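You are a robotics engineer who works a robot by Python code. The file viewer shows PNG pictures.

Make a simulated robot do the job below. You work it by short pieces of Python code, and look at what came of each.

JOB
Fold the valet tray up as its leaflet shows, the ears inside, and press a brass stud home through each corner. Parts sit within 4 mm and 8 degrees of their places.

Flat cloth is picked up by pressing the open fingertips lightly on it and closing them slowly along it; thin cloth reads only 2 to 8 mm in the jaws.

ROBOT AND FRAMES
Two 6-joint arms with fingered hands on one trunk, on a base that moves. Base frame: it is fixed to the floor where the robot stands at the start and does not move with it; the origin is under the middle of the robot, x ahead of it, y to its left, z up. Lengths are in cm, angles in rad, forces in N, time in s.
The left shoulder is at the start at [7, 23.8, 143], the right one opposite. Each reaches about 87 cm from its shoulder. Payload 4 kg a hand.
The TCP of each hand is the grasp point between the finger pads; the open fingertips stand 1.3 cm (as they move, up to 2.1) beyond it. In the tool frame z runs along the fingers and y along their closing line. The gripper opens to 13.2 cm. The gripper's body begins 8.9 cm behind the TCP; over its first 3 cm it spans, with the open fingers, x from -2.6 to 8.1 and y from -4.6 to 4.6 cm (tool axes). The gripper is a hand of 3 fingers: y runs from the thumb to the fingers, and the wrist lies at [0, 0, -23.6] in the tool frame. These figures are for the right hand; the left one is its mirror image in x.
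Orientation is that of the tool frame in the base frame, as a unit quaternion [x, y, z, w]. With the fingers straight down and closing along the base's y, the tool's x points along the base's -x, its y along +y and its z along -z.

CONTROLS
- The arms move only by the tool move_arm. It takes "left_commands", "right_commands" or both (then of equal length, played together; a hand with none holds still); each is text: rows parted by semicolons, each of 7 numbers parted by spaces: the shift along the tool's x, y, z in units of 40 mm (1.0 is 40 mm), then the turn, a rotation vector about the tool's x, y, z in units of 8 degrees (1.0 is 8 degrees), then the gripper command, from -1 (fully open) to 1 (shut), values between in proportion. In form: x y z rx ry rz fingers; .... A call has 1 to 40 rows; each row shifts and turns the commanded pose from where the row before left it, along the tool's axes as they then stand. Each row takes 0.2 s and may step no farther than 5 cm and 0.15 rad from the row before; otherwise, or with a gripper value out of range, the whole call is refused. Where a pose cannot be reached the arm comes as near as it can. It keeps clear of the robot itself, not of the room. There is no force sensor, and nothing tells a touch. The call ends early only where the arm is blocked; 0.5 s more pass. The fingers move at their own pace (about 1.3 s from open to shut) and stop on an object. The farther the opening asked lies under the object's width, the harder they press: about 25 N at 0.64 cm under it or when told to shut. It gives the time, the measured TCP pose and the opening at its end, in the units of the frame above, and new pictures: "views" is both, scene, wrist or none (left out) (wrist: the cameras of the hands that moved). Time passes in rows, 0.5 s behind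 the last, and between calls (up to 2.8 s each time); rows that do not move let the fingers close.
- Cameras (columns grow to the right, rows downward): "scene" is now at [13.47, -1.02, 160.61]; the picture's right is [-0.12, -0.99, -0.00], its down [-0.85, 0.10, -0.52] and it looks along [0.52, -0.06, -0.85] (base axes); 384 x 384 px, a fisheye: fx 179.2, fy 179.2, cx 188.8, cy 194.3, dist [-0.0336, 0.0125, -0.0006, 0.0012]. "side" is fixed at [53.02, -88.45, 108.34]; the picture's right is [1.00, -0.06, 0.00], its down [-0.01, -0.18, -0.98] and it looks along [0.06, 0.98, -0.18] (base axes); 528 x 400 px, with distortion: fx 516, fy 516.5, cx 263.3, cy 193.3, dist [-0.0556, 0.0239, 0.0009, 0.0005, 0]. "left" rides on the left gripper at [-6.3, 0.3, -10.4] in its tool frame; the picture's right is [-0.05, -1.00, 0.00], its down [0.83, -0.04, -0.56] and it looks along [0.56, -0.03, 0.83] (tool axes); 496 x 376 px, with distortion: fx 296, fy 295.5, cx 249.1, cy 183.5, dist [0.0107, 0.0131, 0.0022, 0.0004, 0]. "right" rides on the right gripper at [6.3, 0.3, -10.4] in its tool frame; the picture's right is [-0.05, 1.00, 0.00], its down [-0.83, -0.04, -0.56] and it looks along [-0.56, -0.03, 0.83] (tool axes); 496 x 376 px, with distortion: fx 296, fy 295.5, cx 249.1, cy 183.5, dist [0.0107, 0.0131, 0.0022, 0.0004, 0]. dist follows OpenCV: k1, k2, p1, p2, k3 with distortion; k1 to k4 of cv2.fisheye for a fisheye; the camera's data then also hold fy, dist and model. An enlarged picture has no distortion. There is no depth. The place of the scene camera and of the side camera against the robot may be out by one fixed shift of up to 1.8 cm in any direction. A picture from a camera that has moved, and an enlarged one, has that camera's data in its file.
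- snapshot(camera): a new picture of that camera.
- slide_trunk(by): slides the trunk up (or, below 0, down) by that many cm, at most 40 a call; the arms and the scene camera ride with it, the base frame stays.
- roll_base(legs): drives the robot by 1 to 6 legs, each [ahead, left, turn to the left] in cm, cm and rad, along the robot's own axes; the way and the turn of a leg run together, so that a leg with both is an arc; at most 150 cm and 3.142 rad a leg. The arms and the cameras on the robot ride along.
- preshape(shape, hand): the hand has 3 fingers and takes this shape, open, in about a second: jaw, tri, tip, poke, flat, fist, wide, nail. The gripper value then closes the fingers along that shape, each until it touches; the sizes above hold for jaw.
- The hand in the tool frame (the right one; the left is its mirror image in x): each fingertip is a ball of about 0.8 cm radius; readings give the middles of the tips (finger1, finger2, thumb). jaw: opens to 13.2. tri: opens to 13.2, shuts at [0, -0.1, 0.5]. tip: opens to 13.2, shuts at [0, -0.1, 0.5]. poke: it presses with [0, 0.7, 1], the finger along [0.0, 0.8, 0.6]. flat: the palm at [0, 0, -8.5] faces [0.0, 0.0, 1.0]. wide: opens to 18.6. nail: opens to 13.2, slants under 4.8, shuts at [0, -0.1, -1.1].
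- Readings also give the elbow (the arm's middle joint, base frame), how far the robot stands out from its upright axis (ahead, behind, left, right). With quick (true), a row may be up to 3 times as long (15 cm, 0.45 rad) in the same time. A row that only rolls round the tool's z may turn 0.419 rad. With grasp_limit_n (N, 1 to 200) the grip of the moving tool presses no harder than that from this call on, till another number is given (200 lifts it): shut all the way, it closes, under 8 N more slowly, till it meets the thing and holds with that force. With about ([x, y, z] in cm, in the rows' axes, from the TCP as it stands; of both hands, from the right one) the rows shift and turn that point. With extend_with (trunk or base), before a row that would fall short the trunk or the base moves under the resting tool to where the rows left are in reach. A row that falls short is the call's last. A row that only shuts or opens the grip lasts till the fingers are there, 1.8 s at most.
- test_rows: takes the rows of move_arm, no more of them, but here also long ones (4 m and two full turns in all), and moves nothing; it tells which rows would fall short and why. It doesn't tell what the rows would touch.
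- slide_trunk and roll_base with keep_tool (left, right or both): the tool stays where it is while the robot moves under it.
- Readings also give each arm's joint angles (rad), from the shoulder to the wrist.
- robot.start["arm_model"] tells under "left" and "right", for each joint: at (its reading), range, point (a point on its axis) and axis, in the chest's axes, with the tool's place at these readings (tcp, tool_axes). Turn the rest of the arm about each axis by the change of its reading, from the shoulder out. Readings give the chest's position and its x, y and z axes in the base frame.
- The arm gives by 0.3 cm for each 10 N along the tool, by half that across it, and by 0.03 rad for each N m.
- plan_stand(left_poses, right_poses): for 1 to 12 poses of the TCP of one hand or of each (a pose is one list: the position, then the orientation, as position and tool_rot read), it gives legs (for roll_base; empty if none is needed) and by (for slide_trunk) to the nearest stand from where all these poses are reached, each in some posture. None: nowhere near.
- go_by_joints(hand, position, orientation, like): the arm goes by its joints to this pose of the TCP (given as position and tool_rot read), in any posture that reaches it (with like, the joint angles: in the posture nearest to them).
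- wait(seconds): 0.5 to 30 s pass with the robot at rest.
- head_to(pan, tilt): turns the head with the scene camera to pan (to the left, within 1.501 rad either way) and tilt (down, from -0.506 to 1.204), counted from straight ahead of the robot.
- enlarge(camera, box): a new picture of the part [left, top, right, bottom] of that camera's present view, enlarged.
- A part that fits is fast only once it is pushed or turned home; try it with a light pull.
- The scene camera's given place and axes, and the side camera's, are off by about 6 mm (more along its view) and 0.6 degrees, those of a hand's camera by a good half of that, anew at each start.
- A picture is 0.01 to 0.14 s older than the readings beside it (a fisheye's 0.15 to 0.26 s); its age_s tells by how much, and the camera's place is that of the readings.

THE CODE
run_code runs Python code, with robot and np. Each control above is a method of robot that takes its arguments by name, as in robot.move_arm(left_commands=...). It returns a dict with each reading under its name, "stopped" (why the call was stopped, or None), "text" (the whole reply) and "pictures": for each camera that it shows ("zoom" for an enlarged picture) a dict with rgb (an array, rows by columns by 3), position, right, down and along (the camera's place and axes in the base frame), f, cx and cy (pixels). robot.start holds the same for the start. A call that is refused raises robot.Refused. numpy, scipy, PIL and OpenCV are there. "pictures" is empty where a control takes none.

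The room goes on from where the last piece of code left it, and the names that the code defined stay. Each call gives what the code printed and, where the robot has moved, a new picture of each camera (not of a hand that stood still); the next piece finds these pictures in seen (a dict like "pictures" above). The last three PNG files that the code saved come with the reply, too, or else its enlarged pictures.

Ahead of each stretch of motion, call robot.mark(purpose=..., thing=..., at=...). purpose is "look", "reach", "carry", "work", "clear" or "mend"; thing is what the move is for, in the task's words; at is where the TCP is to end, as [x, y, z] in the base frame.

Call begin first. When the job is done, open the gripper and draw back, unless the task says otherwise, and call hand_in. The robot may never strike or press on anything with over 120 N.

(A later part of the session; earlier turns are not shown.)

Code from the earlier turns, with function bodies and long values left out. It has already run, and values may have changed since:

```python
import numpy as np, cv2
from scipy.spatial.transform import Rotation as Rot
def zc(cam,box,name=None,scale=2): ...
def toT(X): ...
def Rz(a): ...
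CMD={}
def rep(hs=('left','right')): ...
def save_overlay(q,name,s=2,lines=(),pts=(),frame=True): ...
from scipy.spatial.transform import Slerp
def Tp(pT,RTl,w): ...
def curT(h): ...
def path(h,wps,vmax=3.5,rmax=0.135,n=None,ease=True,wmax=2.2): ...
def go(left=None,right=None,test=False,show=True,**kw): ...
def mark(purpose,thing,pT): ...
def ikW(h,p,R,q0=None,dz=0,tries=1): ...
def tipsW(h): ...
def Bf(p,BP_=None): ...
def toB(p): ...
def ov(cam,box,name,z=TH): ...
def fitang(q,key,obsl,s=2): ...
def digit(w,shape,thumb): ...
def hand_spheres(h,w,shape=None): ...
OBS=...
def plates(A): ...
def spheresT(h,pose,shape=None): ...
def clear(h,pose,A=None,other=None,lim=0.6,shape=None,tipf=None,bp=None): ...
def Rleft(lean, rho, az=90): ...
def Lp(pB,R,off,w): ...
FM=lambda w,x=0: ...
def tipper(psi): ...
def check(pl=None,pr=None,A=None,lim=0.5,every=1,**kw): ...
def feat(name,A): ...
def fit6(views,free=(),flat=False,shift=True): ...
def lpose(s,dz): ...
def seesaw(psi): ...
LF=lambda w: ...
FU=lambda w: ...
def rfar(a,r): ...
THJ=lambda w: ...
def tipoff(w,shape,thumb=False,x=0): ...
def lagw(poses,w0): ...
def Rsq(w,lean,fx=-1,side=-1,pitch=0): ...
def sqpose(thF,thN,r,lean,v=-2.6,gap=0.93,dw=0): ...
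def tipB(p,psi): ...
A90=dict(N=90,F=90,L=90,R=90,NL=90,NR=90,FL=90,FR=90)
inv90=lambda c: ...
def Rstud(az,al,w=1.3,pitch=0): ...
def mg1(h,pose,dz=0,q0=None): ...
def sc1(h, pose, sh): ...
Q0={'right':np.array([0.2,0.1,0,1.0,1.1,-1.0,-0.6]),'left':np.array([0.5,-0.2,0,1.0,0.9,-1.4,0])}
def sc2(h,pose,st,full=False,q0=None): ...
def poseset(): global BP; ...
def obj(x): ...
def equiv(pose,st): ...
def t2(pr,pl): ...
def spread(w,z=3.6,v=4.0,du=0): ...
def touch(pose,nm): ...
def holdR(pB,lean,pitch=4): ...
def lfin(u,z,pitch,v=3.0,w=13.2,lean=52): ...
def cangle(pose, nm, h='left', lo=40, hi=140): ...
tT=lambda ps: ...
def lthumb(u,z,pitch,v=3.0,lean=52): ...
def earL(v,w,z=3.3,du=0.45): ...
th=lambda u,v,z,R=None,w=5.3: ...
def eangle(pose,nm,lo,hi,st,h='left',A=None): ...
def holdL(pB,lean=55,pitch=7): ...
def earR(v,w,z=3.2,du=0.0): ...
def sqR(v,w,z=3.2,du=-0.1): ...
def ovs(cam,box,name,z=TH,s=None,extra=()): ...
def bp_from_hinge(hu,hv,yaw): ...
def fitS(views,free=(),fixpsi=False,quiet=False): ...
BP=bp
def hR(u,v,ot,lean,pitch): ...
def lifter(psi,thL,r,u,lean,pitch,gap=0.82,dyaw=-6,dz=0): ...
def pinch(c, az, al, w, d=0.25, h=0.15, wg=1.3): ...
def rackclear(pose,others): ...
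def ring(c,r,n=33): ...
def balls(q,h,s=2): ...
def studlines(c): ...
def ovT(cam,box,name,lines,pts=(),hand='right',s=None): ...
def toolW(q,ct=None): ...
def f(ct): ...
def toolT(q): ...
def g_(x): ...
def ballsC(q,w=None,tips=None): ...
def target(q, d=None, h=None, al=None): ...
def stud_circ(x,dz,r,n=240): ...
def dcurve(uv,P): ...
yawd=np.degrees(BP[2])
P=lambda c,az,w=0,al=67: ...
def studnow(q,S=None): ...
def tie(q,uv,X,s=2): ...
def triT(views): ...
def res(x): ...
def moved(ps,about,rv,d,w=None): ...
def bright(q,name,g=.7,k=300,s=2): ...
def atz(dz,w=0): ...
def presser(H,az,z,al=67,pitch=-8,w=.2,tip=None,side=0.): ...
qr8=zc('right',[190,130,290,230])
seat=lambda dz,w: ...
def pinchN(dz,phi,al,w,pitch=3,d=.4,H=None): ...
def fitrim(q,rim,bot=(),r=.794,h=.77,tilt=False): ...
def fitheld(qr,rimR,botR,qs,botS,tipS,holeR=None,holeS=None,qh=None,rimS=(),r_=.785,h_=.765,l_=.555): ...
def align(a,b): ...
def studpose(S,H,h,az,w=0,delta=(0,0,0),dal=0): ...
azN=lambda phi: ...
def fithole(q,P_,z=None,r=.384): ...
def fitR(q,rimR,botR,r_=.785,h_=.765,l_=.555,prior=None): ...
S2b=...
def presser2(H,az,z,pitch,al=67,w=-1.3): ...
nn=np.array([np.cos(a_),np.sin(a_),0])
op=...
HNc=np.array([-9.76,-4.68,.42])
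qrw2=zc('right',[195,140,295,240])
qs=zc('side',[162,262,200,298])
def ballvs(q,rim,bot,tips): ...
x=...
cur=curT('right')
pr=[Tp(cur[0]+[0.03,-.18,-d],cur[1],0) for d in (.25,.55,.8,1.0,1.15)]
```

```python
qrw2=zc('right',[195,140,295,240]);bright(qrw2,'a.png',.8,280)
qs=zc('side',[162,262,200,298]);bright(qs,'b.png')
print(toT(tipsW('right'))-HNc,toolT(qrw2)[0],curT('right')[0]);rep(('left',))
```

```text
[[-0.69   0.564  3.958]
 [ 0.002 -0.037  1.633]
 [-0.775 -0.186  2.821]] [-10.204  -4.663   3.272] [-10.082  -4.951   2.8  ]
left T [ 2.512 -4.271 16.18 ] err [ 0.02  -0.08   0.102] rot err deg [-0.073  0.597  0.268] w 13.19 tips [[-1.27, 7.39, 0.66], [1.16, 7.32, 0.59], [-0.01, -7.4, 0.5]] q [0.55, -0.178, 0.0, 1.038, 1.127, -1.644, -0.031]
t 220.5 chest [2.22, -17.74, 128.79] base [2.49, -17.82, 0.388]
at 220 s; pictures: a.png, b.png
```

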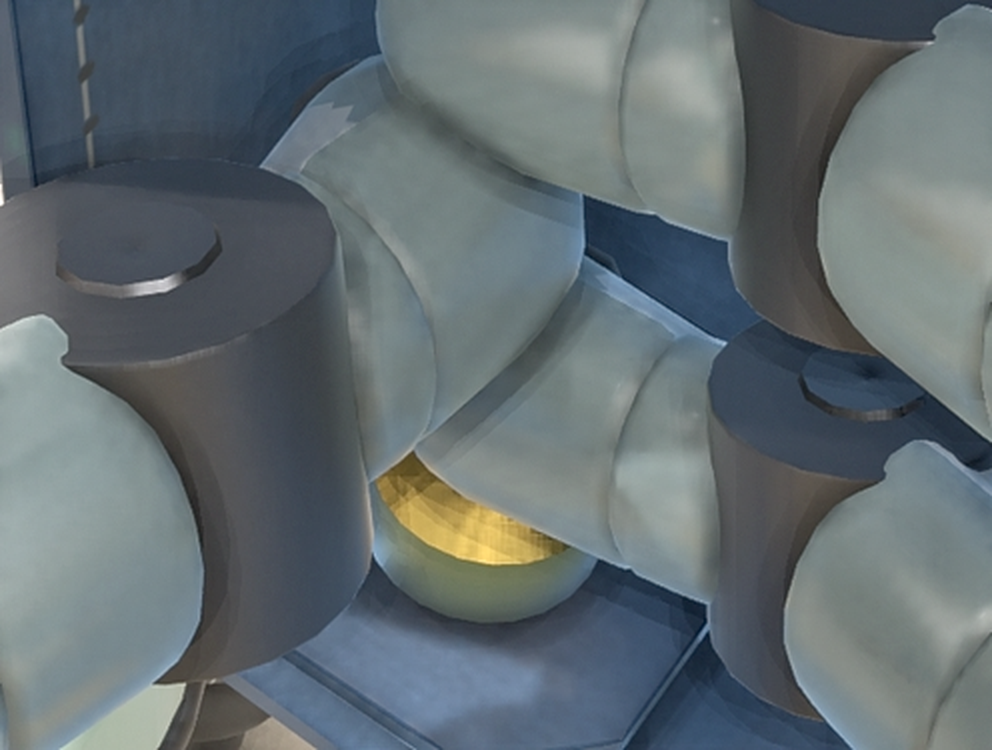

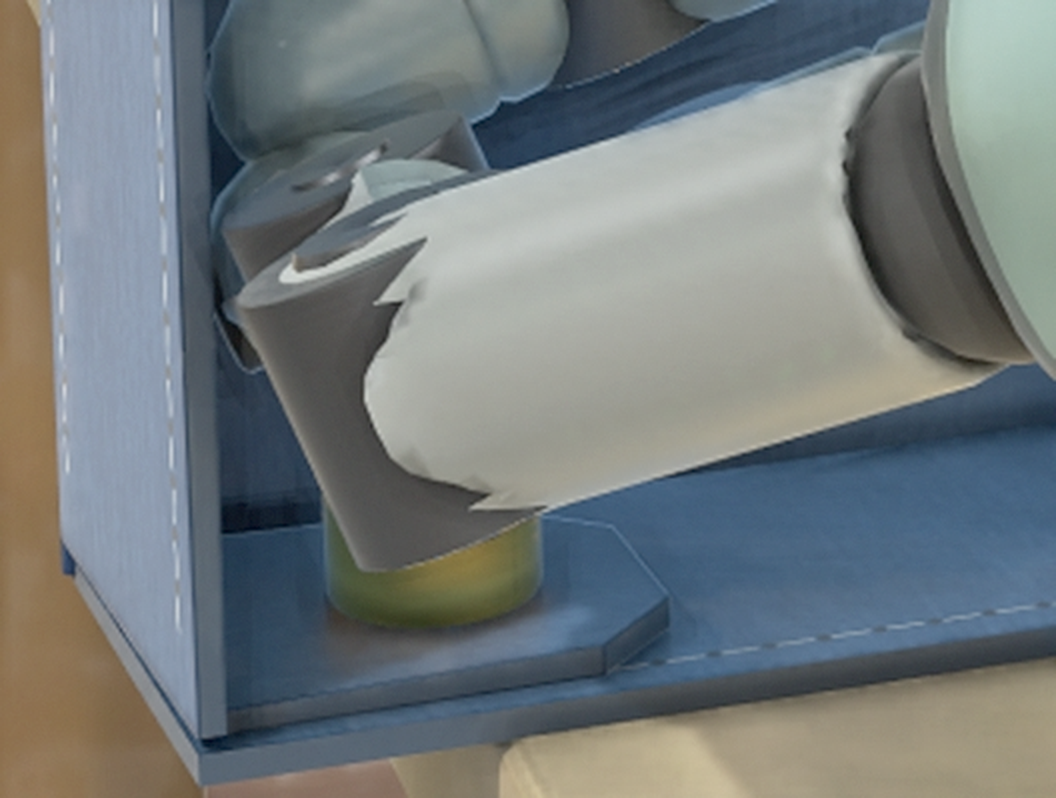

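```python
cur=curT('right')
p1=[Tp(cur[0]+[0,0,-.12],cur[1],0),Tp(cur[0]+[0,0,.45],cur[1],0),Tp(cur[0]+[0,0.05,1.05],cur[1],0)]
CM=dict(CMD);CMD['right']=list(p1[-1]);mv=path('right',[tT(op[3])],n=3);CMD['right']=CM['right']
mv=[(p[0],p[1],w) for p,w in zip(mv,(0,0,1.3))]
mark('work','second brass stud: press it home',tT(p1[0])[0]);r=go(right=p1[:1],show=False)
mark('reach','second brass stud, to try it',tT(op[0])[0])
r=go(right=p1[1:]+mv+[op[3],op[2],op[1],op[0]],show=False)
mark('work','second brass stud: try it with a light pull',tT(op[0])[0]+[0,0,.3])
g=tT(op[0]);r=go(right=[Tp(g[0],g[1],0)],grasp_limit_n=5)
```

```text
right T [-9.393 -5.482  1.97 ] err [ 0.122 -0.067  0.041] rot err deg [ 0.259 -0.034 -0.151] w 0.56 tips [[1.19, 0.7, 0.51], [-1.16, 1.2, 0.47], [-0.06, -1.3, 0.45]] q [0.506, 0.035, 0.0, 0.742, 0.977, -1.97, -1.018]
t 224.5 chest [2.34, -17.61, 128.77] base [2.49, -17.82, 0.388]
at 224 s; pictures: scene, right, side
```

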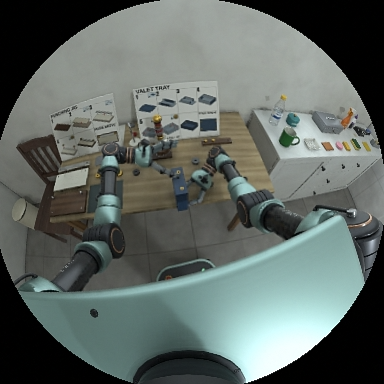

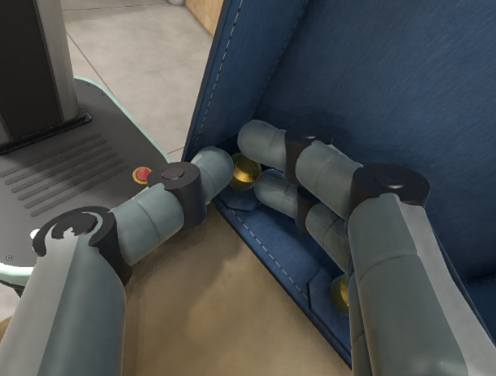

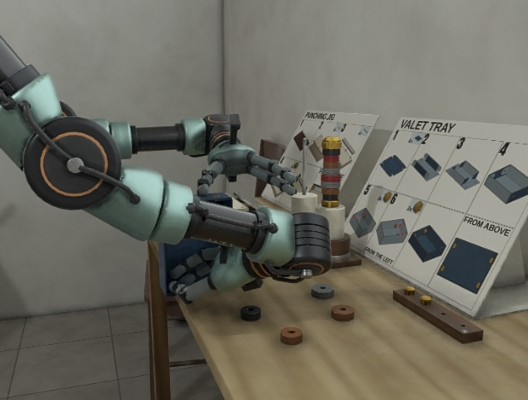

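```python
qa=zc('right',[190,130,290,230]);bright(qa,'a.png',.8,280)
r=go(right=[Tp(g[0]+[0,0,d],g[1],0) for d in (.14,.28)])
robot.wait(seconds=.5)
qb=zc('right',[190,130,290,230]);bright(qb,'b.png',.8,280)
```

```text
right T [-9.408 -5.498  2.11 ] err [ 0.106 -0.083 -0.099] rot err deg [ 0.304 -0.024 -0.302] w 0.43 tips [[1.25, 0.48, 0.45], [-1.13, 1.15, 0.68], [0.06, -1.06, 0.41]] q [0.496, 0.035, 0.0, 0.764, 0.983, -1.976, -1.005]
t 225.4 chest [2.4, -17.58, 128.76] base [2.49, -17.82, 0.388]
at 226 s; pictures: scene, side, a.png, b.png
```

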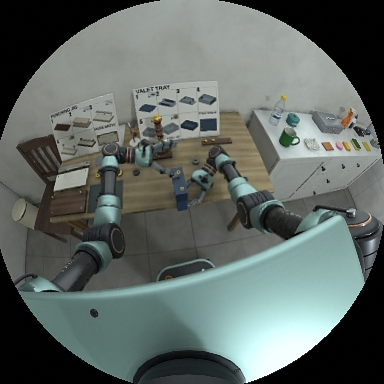

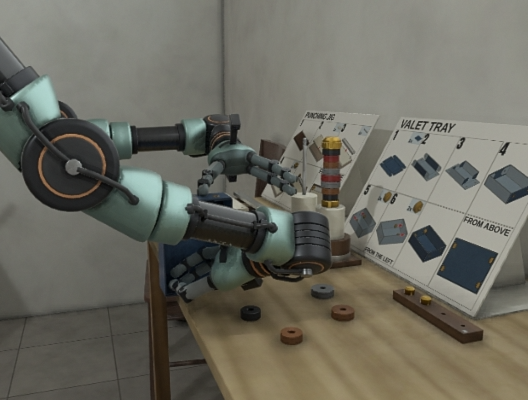

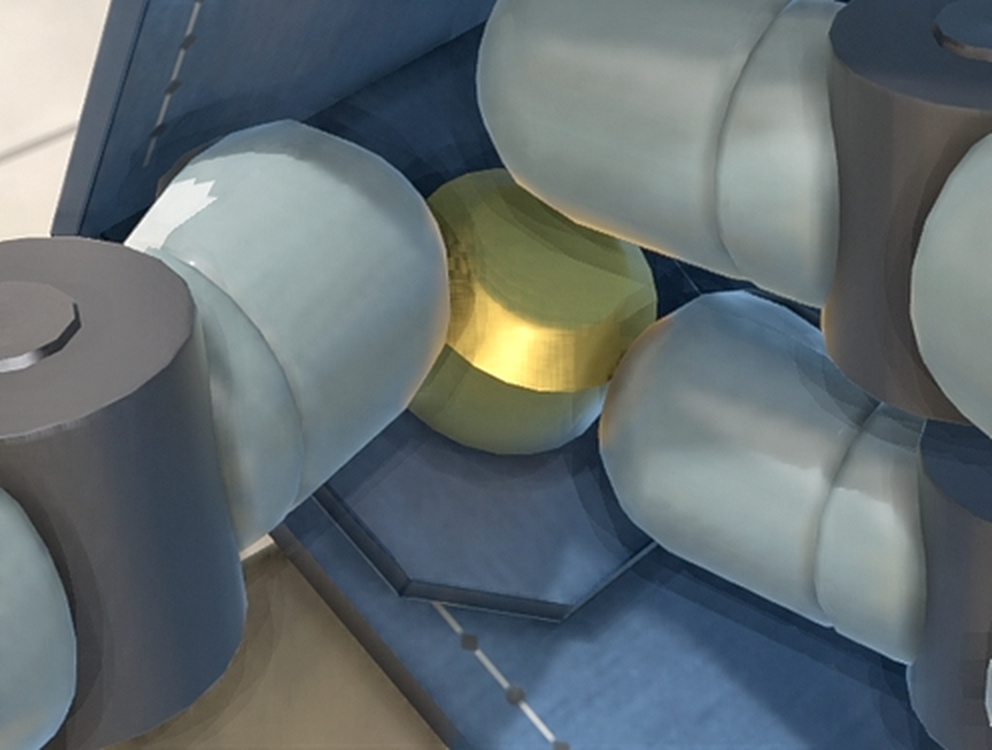

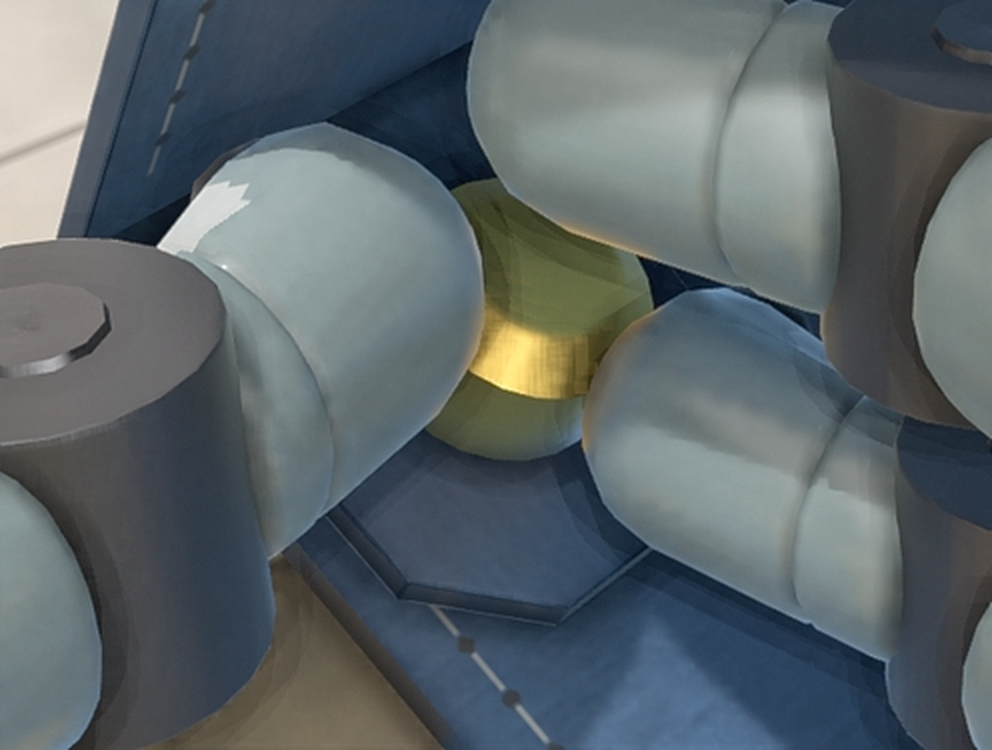

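```python
HT=15.2
def across(hu,hv,yaw,z1,e,dep=1.8,w=11.2,flip=False):
    # right hand across the long walls from the open side; ball line dep from the floor's plane, z1 over the fastened end
    e_=np.radians(e);Q=Rz(np.radians(yaw));zt=np.array([0,np.cos(e_),-np.sin(e_)]);yt=np.array([1.,0,0]);R=np.c_[np.cross(yt,zt),yt,zt]
    p=np.array([0,-dep,z1])-R@[0,0,.55]
    if flip: F=np.diag([-1.,1,-1]);p=F@(p-[0,0,HT/2])+[0,0,HT/2];R=F@R
    return (Q@p+[hu,hv,0],Q@R,w)
h0=Bf([0,-7.5,0])+[.07,0,0];print(h0,yawd)
for e,z1 in ((0,5.7),(5,4.4),(8,3.8),(11,3.3),(14,2.8)):
    a=Tp(*across(h0[0],h0[1],yawd,z1,e));b=Tp(*across(-3,-2.7,-4,z1,e,flip=True))
    qa_,_,_=ikW('right',a[0],a[1],Q0['right'],0,tries=4);q0=qa_.copy();q0[6]+=np.pi
    print(e,z1,mg1('right',a,0,Q0['right']),{k:v[0] for k,v in clear('right',a,None,None,1.6).items()})
    print('     ',mg1('right',b,0,q0),{k:v[0] for k,v in clear('right',b,None,None,1.6).items()})
for w in (13.2,11.2):print(w,clear('right',Tp(*across(h0[0]-.07,h0[1],yawd,3.8,8,w=w)),A90,CMD['left'],.8,tipf=inv90))
```

```text
[-6.519 -1.985  0.   ] 2.3831990496090416
0 5.7 e0.0 j2 +0.28 lim 0.41 q[0.19, 0.13, 1.0, 1.7, -1.6, -0.38] {'table': (0.5, 'wristjoint'), 'blkR': (1.58, 'backbox'), 'brn2': (1.51, 'wristjoint')}
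      e0.0 j2 +0.31 lim 0.10 q[0.15, 0.16, 1.17, 1.76, -1.48, 2.9] {'table': (0.8, 'cam'), 'blkR': (0.37, 'cam')}
5 4.4 e0.0 j2 +0.28 lim 0.44 q[0.17, 0.13, 1.05, 1.62, -1.57, -0.35] {'table': (0.85, 'backbox'), 'blkR': (1.46, 'backbox')}
      e0.0 j2 +0.30 lim 0.14 q[0.16, 0.15, 1.13, 1.84, -1.51, 2.86] {'table': (1.1, 'cam'), 'blkR': (0.86, 'cam')}
8 3.8 e0.0 j2 +0.28 lim 0.46 q[0.16, 0.13, 1.08, 1.57, -1.55, -0.32] {'table': (0.88, 'backbox'), 'blkR': (1.48, 'backbox')}
      e0.0 j2 +0.30 lim 0.17 q[0.17, 0.15, 1.1, 1.88, -1.53, 2.84] {'table': (1.13, 'cam'), 'blkR': (1.12, 'cam')}
11 3.3 e0.0 j2 +0.28 lim 0.48 q[0.15, 0.13, 1.13, 1.52, -1.53, -0.29] {'table': (1.02, 'backbox'), 'blkR': (1.56, 'backbox')}
      e0.0 j2 +0.29 lim 0.19 q[0.18, 0.14, 1.06, 1.93, -1.56, 2.81] {'table': (1.09, 'cam'), 'blkR': (1.38, 'cam')}
14 2.8 e0.0 j2 +0.28 lim 0.49 q[0.14, 0.13, 1.16, 1.46, -1.52, -0.26] {'table': (0.85, 'f- tip')}
      e0.0 j2 +0.28 lim 0.22 q[0.2, 0.13, 1.02, 1.97, -1.58, 2.78] {'table': (1.07, 'cam')}
13.2 {'wallF': [(0.26, 'f+ mid'), (0.4, 'f- mid'), (0.42, 'f+ dip')], 'wallN': [(0.33, 'th mid'), (0.35, 'th dip'), (0.41, 'th dist')]}
11.2 {'wallF': [(-0.26, 'f+ mid'), (-0.25, 'f- mid'), (-0.24, 'f+ dip')], 'wallN': [(-0.39, 'th mid'), (-0.37, 'th dip'), (-0.32, 'th dist')]}
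at 226 s; pictures: none, as the robot has not moved
```

```python
for w in (13.2,11.2):
    for th in (False,True): print(w,th,[np.round(v,2).tolist() for v in digit(w,'jaw',th)])
for dep in (2.2,2.6,3.0,3.4):
    print(dep,clear('right',Tp(*across(h0[0]-.07,h0[1],yawd,3.5,10,dep=dep,w=11.2)),A90,None,.3,tipf=inv90))
for nm,o,ax,hw in plates(A90): print(nm,np.round(o,2),np.round(hw,2))
print(OBS)
```

```text
13.2 False [[3.0, -8.7], [5.9, -4.88], [6.87, -1.72], [7.38, 0.47], [8.24, 0.67], [-0.22, 0.97]]
13.2 True [[3.0, -8.7], [6.26, -5.04], [6.86, -1.69], [7.48, 0.47], [8.35, 0.62], [-0.17, 0.98]]
11.2 False [[3.0, -8.7], [6.14, -5.07], [6.22, -1.77], [6.38, 0.47], [7.2, 0.8], [-0.37, 0.93]]
11.2 True [[3.0, -8.7], [6.37, -5.14], [6.13, -1.75], [6.48, 0.47], [7.32, 0.73], [-0.29, 0.96]]
2.2 {'wallF': [(-0.25, 'f+ mid'), (-0.24, 'f+ dip'), (-0.18, 'f+ dist')], 'wallN': [(-0.34, 'th dip'), (-0.33, 'th mid'), (-0.26, 'th dist')]}
2.6 {'wallF': [(-0.15, 'f+ dist'), (-0.11, 'f+ dip'), (-0.11, 'f- dist')], 'wallN': [(-0.22, 'th dist'), (-0.1, 'th dip'), (-0.07, 'th mid')]}
3.0 {'wallF': [(-0.11, 'f+ dist'), (-0.08, 'f- dist'), (-0.03, 'f+ tip')], 'wallN': [(-0.15, 'th dist'), (0.03, 'th tip'), (0.23, 'th dip')]}
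3.4 {'wallF': [(-0.08, 'f+ dist'), (-0.06, 'f- dist'), (-0.03, 'f+ tip')], 'wallN': [(-0.06, 'th dist'), (0.03, 'th tip')]}
base [0.  0.  0.1] [5.5 7.5 0.1]
wallF [5.5 0.  2.2] [2.1 7.3 0.1]
endL [0.  7.5 2.2] [5.5 2.1 0.1]
earFL [3.75 7.3  2.56] [1.55 1.75 0.1 ]
earFR [ 3.75 -7.3   2.56] [1.55 1.75 0.1 ]
wallN [-5.5  0.   2.2] [2.1 7.3 0.1]
endR [ 0.  -7.5  2.2] [5.5 2.1 0.1]
earNL [-3.75  7.3   2.56] [1.55 1.75 0.1 ]
earNR [-3.75 -7.3   2.56] [1.55 1.75 0.1 ]
[('nut', (13.07, 5.36), 1.5, 1.55), ('blkL', (10.64, 14.6), 1.55, 1.25), ('grey', (11.67, -14.17), 1.8, 1.2), ('blkR', (-1.74, -17.96), 1.45, 1.2), ('brn1', (10.55, -22.69), 1.65, 1.2), ('brn2', (0.81, -26.55), 1.5, 1.2), ('sp1', (20.75, 0.64), 1.9, 23.7), ('iv1', (20.75, 0.64), 2.8, 10.5), ('ring1', (20.75, 0.64), 4, 5), ('rod', (21, 12.74), 0.6, 22.5), ('iv2', (21, 12.74), 2.8, 10.5), ('ring2', (21, 12.74), 4, 5), ('g1', (10.2, 22.5), 1.6, 1.3), ('g2', (13, 28), 1.8, 2.2)]
at 226 s; pictures: none, as the robot has not moved
```

```python
BP1=BP.copy();L1=curT('left');h1=Bf([0,-7.5,0])
def relL(hu,hv,yaw,dz=0,back=0):
    Q=Rz(np.radians(yaw)-BP1[2]);return (Q@(L1[0]-h1)+[hu,hv+back,dz],Q@L1[1],13.2)
def evalspot(hu,hv,yaw):
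    b=bp_from_hinge(hu,hv,yaw);hf=Bf([3.41,-10.03,.42],b);hn=Bf([-3.41,-10.03,.42],b);o=[]
    for nm,ps in (('F1.7',studpose(S2b,hf,1.7,yaw-90-44,.6)),('F0',studpose(S2b,hf,-.1,yaw-90-44,.6)),('N1.7',studpose(S2b,hn,1.7,yaw-90+40,.6)),('N0',studpose(S2b,hn,-.1,yaw-90+40,.6)),('Np',presser2(hn,yaw-90+28,2.75,-12))):
        P_=Tp(*ps);c=clear('right',P_,None,None,.7);c={k:v[0] for k,v in c.items() if k!='table' or v[0][1][:2] not in('f-','th')}
        o.append(nm+' '+mg1('right',P_,0,Q0['right'])[:22]+str(c or ''))
    print((hu,hv,yaw),' | '.join(o));Lp=Tp(*relL(hu,hv,yaw));print('    L',mg1('left',Lp,0,Q0['left']),{k:v[0] for k,v in clear('left',Lp,None,None,1.5).items()})
for hu,hv,yaw in ((-3,-2.7,-4),(-3,-2,-2),(-3,-2,-5),(-3.5,-2,-2),(-3,-1,-3),(-3,-4,-3),(-2,-2,-5)): evalspot(hu,hv,yaw)
```

```text
(-3, -2.7, -4) F1.7 e0.0 j2 +0.08 lim 0.33 | F0 e0.0 j2 +0.09 lim 0.34 | N1.7 e0.0 j2 +0.28 lim 0.08 | N0 e0.0 j2 +0.29 lim 0.14 | Np e0.0 j2 +0.26 lim 0.12
    L e0.0 j2 +0.13 lim 0.22 q[0.93, -0.19, 0.36, 1.15, -1.58, -0.33] {}
(-3, -2, -2) F1.7 e0.0 j2 +0.08 lim 0.33 | F0 e0.0 j2 +0.08 lim 0.33 | N1.7 e0.0 j2 +0.28 lim 0.08 | N0 e0.0 j2 +0.30 lim 0.18 | Np e0.0 j2 +0.26 lim 0.10
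    L e0.0 j2 +0.12 lim 0.23 q[0.84, -0.17, 0.53, 1.15, -1.6, -0.25] {}
(-3, -2, -5) F1.7 e0.0 j2 +0.05 lim 0.30 | F0 e0.0 j2 +0.06 lim 0.31 | N1.7 e0.0 j2 +0.27 lim 0.09 | N0 e0.0 j2 +0.28 lim 0.14 | Np e0.0 j2 +0.25 lim 0.13
    L e0.0 j2 +0.16 lim 0.15 q[1.02, -0.18, 0.19, 1.16, -1.56, -0.41] {}
(-3.5, -2, -2) F1.7 e0.0 j2 +0.07 lim 0.33 | F0 e0.0 j2 +0.08 lim 0.33 | N1.7 e0.0 j2 +0.27 lim 0.07 | N0 e0.0 j2 +0.28 lim 0.14 | Np e0.0 j2 +0.25 lim 0.10
    L e0.0 j2 +0.11 lim 0.23 q[0.8, -0.17, 0.6, 1.14, -1.61, -0.22] {}
(-3, -1, -3) F1.7 e0.0 j2 +0.04 lim 0.29 | F0 e0.0 j2 +0.04 lim 0.30 | N1.7 e0.0 j2 +0.26 lim 0.09 | N0 e0.0 j2 +0.27 lim 0.17 | Np e0.0 j2 +0.24 lim 0.12
    L e0.0 j2 +0.14 lim 0.24 q[0.87, -0.16, 0.48, 1.15, -1.61, -0.28] {}
(-3, -4, -3) F1.7 e0.0 j2 +0.13 lim 0.38 | F0 e0.0 j2 +0.13 lim 0.38 | N1.7 e0.0 j2 +0.31 lim 0.06 | N0 e0.0 j2 +0.32 lim 0.13 | Np e0.0 j2 +0.29 lim 0.09
    L e0.0 j2 +0.11 lim 0.20 q[0.9, -0.2, 0.41, 1.14, -1.56, -0.3] {}
(-2, -2, -5) F1.7 e0.0 j2 +0.05 lim 0.31 | F0 e0.0 j2 +0.06 lim 0.31 | N1.7 e0.0 j2 +0.28 lim 0.11 | N0 e0.0 j2 +0.30 lim 0.19 | Np e0.0 j2 +0.26 lim 0.14
    L e0.6 j2 +0.16 lim 0.15 q[1.03, -0.17, 0.19, 1.16, -1.54, -0.41] {}
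at 226 s; pictures: none, as the robot has not moved
```

```python
cur=curT('right');E_,Z1,DEP=10,3.5,2.7
pre=across(h0[0],h0[1],yawd,Z1+.15,E_,dep=6.6,w=13.2)
o1=[Tp(cur[0]+.2*nn+[0,0,.1],cur[1],1.0),Tp(cur[0]+.9*nn+[0.1,0,.5],cur[1],1.0)]
CM=dict(CMD);CMD['right']=list(o1[-1])
Rm=Slerp([0,1],Rot.from_matrix([cur[1],pre[1]]))
mv=path('right',[(np.array([-7.6,-8.2,3.5]),Rm(.25).as_matrix(),1.6),(np.array([-6.6,-9.6,3.8]),Rm(.6).as_matrix(),7),(pre[0]+[0,-.3,0],Rm(.95).as_matrix(),12.5),pre]);CMD['right']=CM['right']
pr=o1+mv;check(None,pr,A90,tipf=inv90,lim=.5);print([round(p[2],1) for p in pr]);go(right=pr,test=True);
```

```text
0 right {'wallN': (0.25, 'th nail'), 'endR': (0.49, 'th nail'), 'earNR': (0.33, 'th nail')}
R {'err': np.float64(0.0), 'j2': np.float64(0.249), 'lim': [1.31, 0.44, 0.68, 1.24, 0.03, 1.98], 'step': np.float64(0.11), 'qend': [0.16, 0.23, 1.08, 1.62, -1.58, -0.32]}
[1.0, 1.0, 1.1, 1.5, 2.8, 4.8, 6.8, 8.8, 10.8, 12.4, 13.2]
11 rows: every row is in reach
right fingertips at the last pose, as now bent (base frame): [[48.4, -10.8, 82.9], [48.9, -10.8, 80.5], [46.9, -11.6, 81.7]]
at 226 s; pictures: scene, side
```

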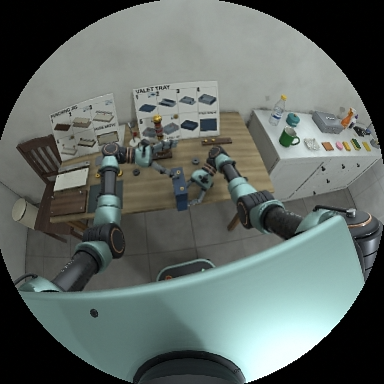

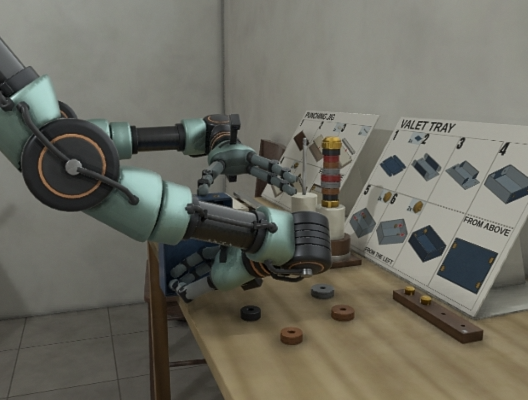

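```python
pr2=pr[:2]+lagw(pr[2:],1.0);pr2[-1]=pr[-1]
mark('reach','valet tray, across its long walls',across(h0[0],h0[1],yawd,Z1,E_,dep=DEP)[0])
r=go(right=pr2,grasp_limit_n=9)
```

```text
right T [-6.189 -9.208  3.69 ] err [ 0.033 -0.087 -0.056] rot err deg [0.08  0.288 0.156] w 10.38 tips [[1.19, 6.17, 0.61], [-1.2, 6.33, 0.61], [-0.02, -6.45, 0.55]] q [0.161, 0.229, 0.0, 1.086, 1.621, -1.585, -0.316]
t 228.5 chest [2.3, -17.63, 128.77] base [2.49, -17.82, 0.388]
at 228 s; pictures: scene, right, side
```

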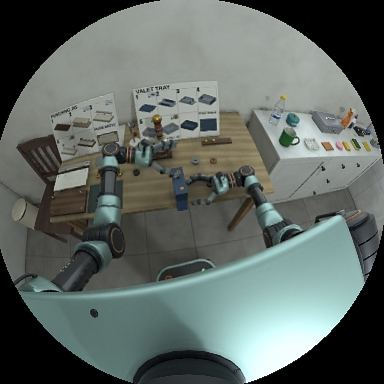

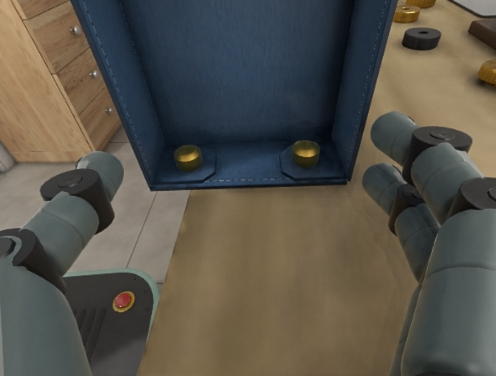

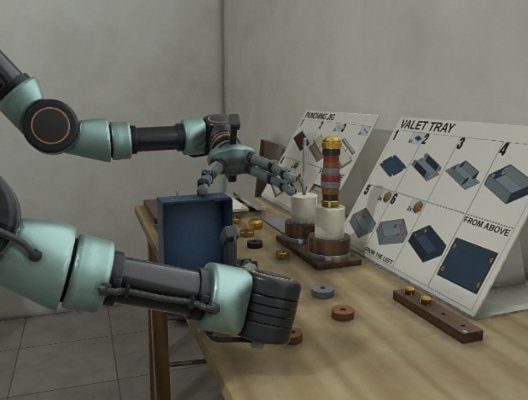

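```python
q=ovs('right',[0,0,496,376],'a.png',extra=[toB(l) for l in balls(zc('right',[0,0,496,376]),'right')])
qw=zc('right',[0,0,496,376]);bright(qw,'b.png',.8,280)
q=ovs('scene',[160,160,230,220],'c.png')
```

```text
at 229 s; pictures: a.png, b.png, c.png
```

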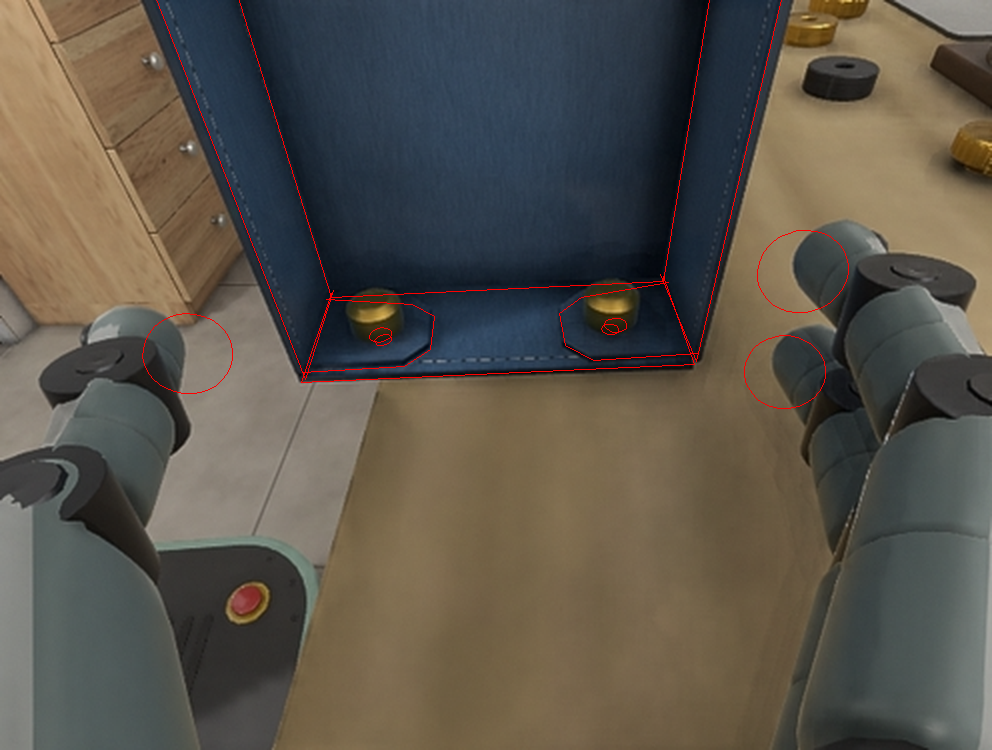

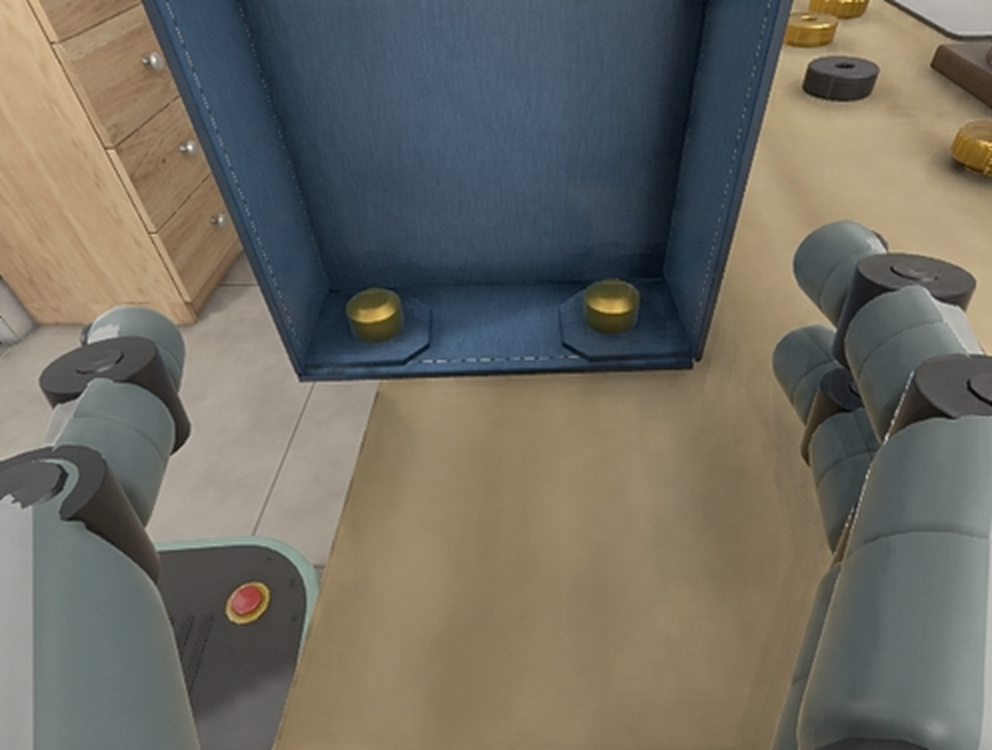

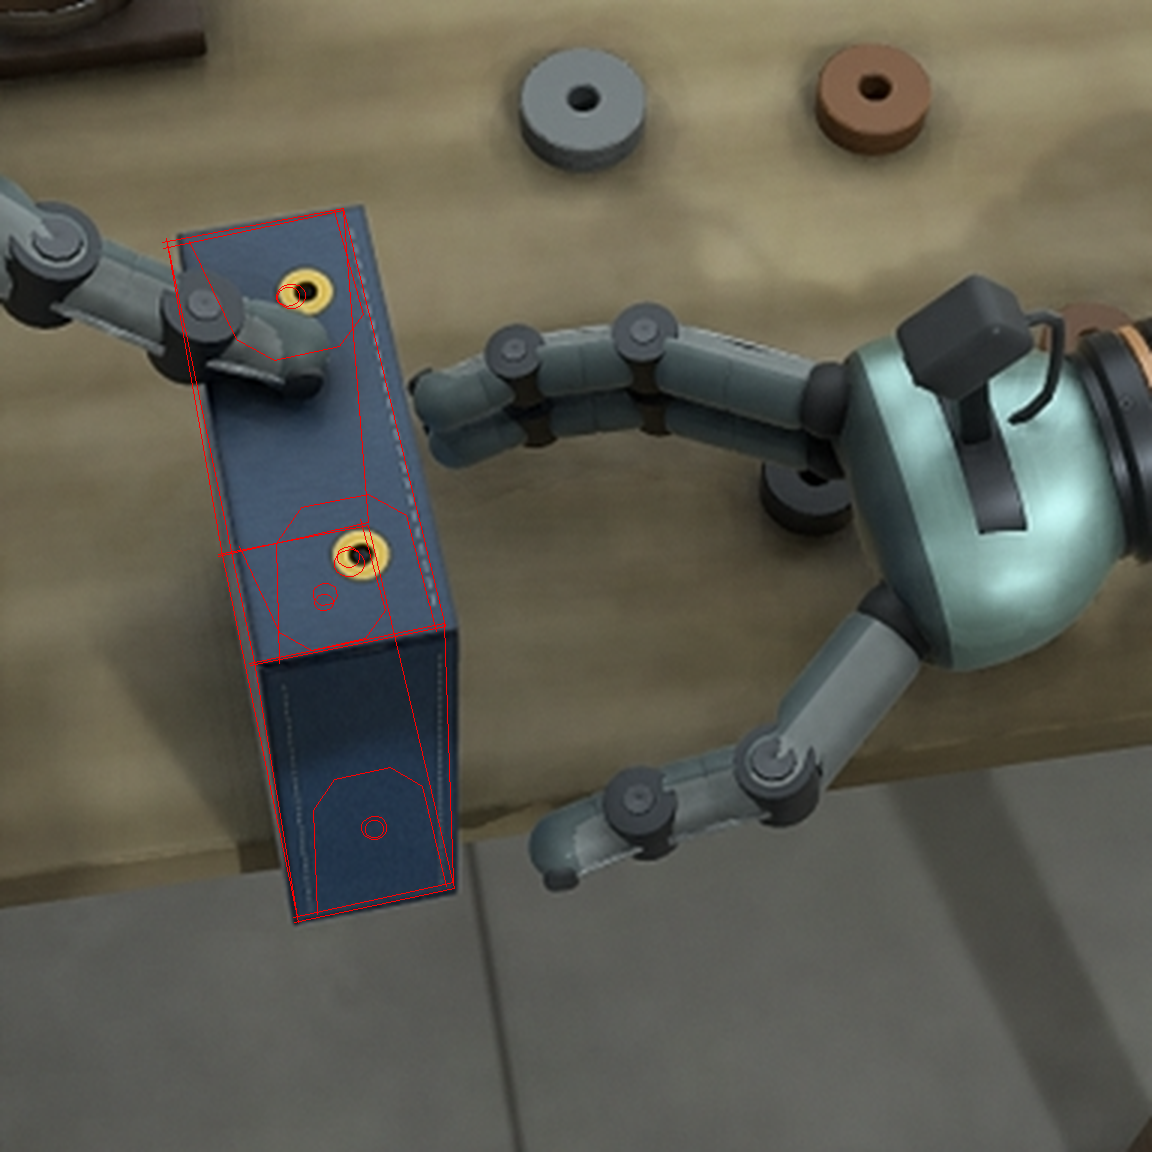

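```python
G1=across(h0[0]-.05,h0[1],yawd,Z1,E_,dep=DEP,w=13.2)
pr=path('right',[G1],n=4);check(None,pr,A90,tipf=inv90,lim=.5)
mark('reach','valet tray, across its long walls',G1[0])
r=go(right=pr+[Tp(G1[0],G1[1],0)],grasp_limit_n=9)
```

```text
3 right {'wallN': (0.49, 'th dip')}
R {'err': np.float64(0.0), 'j2': np.float64(0.3), 'lim': [1.31, 0.55, 1.04, 1.25, 0.43, 2.68], 'step': np.float64(0.03), 'qend': [0.16, 0.15, 1.1, 1.55, -1.54, -0.3]}
right T [-6.412 -5.23   3.6  ] err [ 0.023 -0.006  0.004] rot err deg [-0.056  0.201  0.297] w 10.86 tips [[1.19, 6.17, 0.61], [-1.2, 6.21, 0.44], [-0.02, -6.18, 0.53]] q [0.152, 0.15, 0.0, 1.117, 1.552, -1.548, -0.297]
t 231.7 chest [2.31, -17.61, 128.77] base [2.49, -17.82, 0.388]
at 232 s; pictures: scene, right, side
```

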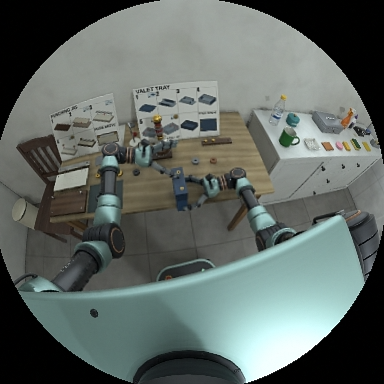

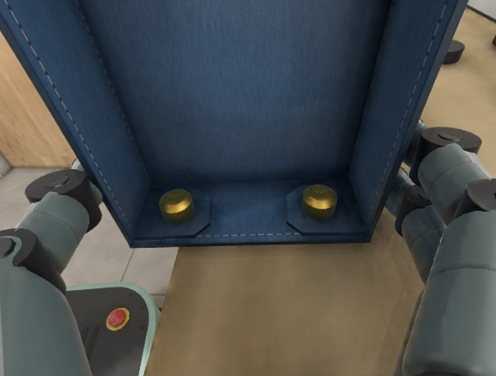

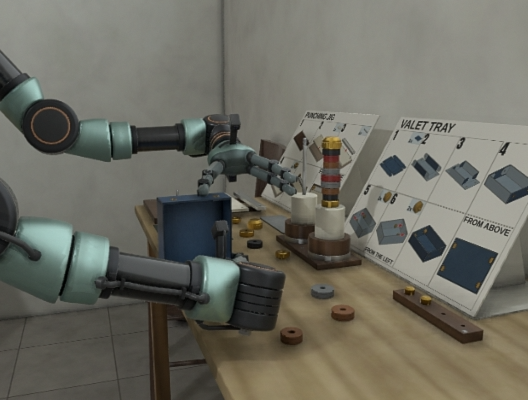

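```python
q=ovs('right',[0,0,496,376],'a.png')
q=ovs('scene',[160,160,230,220],'c.png')
```

```text
at 232 s; pictures: a.png, c.png
```

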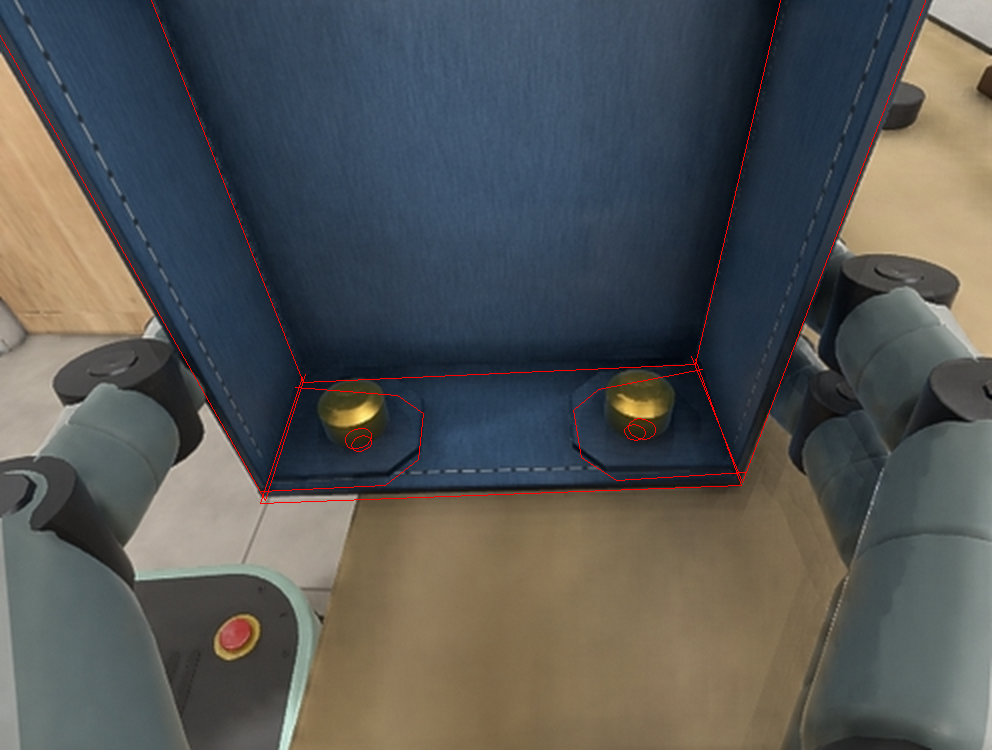

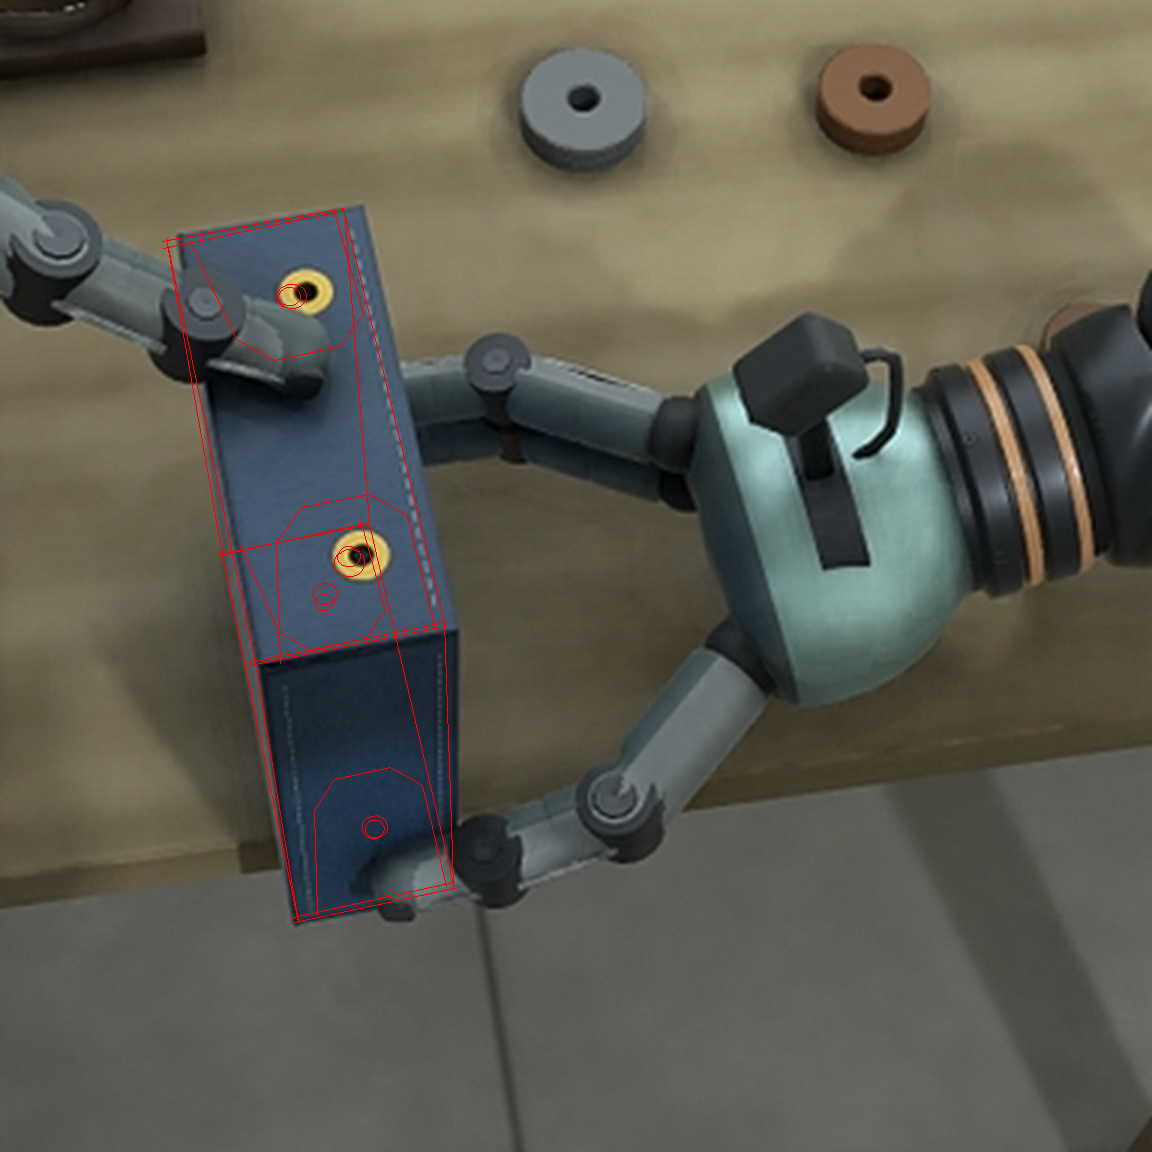

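```python
NH=(-3.2,-2.5,-3.)
Lt=relL(*NH);Lt=(Lt[0]+Rz(np.radians(NH[2]))@[-1.4,0,0],Lt[1],13.2)
Lw=(Lt[0]+[0,6.8,2.8],Lt[1],13.2)
cl=curT('left')
pl=path('left',[(cl[0]+[0,.2,1.0],cl[1],13.2),(cl[0]+[0,1.3,2.4],cl[1],13.2),Lw],vmax=1.4)
check(pl,None,dict(A90,L=50),tipf=inv90,lim=.3);print(len(pl),mg1('left',Tp(*Lt),0,Q0['left']));go(left=pl,test=True)
mark('clear','valet tray: left hand off its loose end',Lw[0])
r=go(left=pl)
```

```text
0 left {'endL': (-0.85, 'th dist')}
1 left {'endL': (-0.45, 'th tip')}
L {'err': np.float64(0.0), 'j2': np.float64(0.044), 'lim': [1.7, 0.22, 0.81, 1.65, 0.24, 2.9], 'step': np.float64(0.07), 'qend': [0.72, -0.07, 0.85, 1.21, -1.77, -0.11]}
8 e0.0 j2 +0.08 lim 0.21 q[0.75, -0.19, 0.68, 1.13, -1.63, -0.2]
8 rows: every row is in reach
left fingertips at the last pose, as now bent (base frame): [[62.1, 1.6, 98.1], [62.2, 2.3, 95.8], [47.5, 0.2, 96.4]]
left T [ 4.257  1.376 18.72 ] err [ 0.021  0.05  -0.158] rot err deg [ 0.051 -0.146  0.311] w 13.19 tips [[-1.27, 7.39, 0.66], [1.16, 7.32, 0.59], [-0.02, -7.51, 0.48]] q [0.696, -0.073, 0.0, 0.901, 1.215, -1.773, -0.084]
t 234.1 chest [2.39, -17.59, 128.76] base [2.49, -17.82, 0.388]
at 234 s; pictures: scene, left, side
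```

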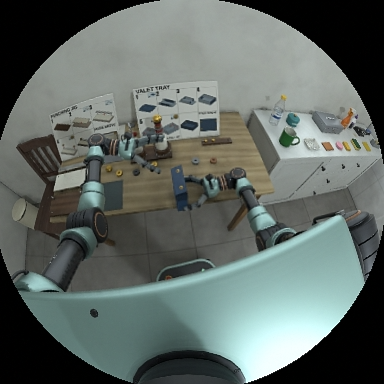

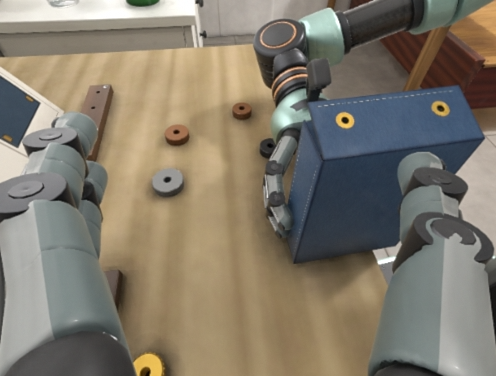

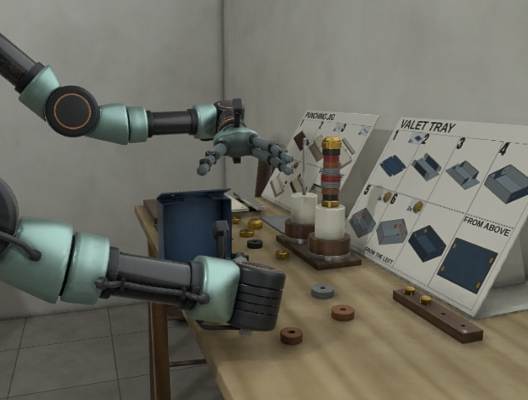

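```python
q=zc('side',[140,165,250,250]);bright(q,'a.png',.8,280)
q=zc('scene',[160,155,220,215],'c.png',3)
q=zc('right',[110,150,390,270]);bright(q,'b.png',.8,280)
```

```text
at 234 s; pictures: a.png, c.png, b.png
```

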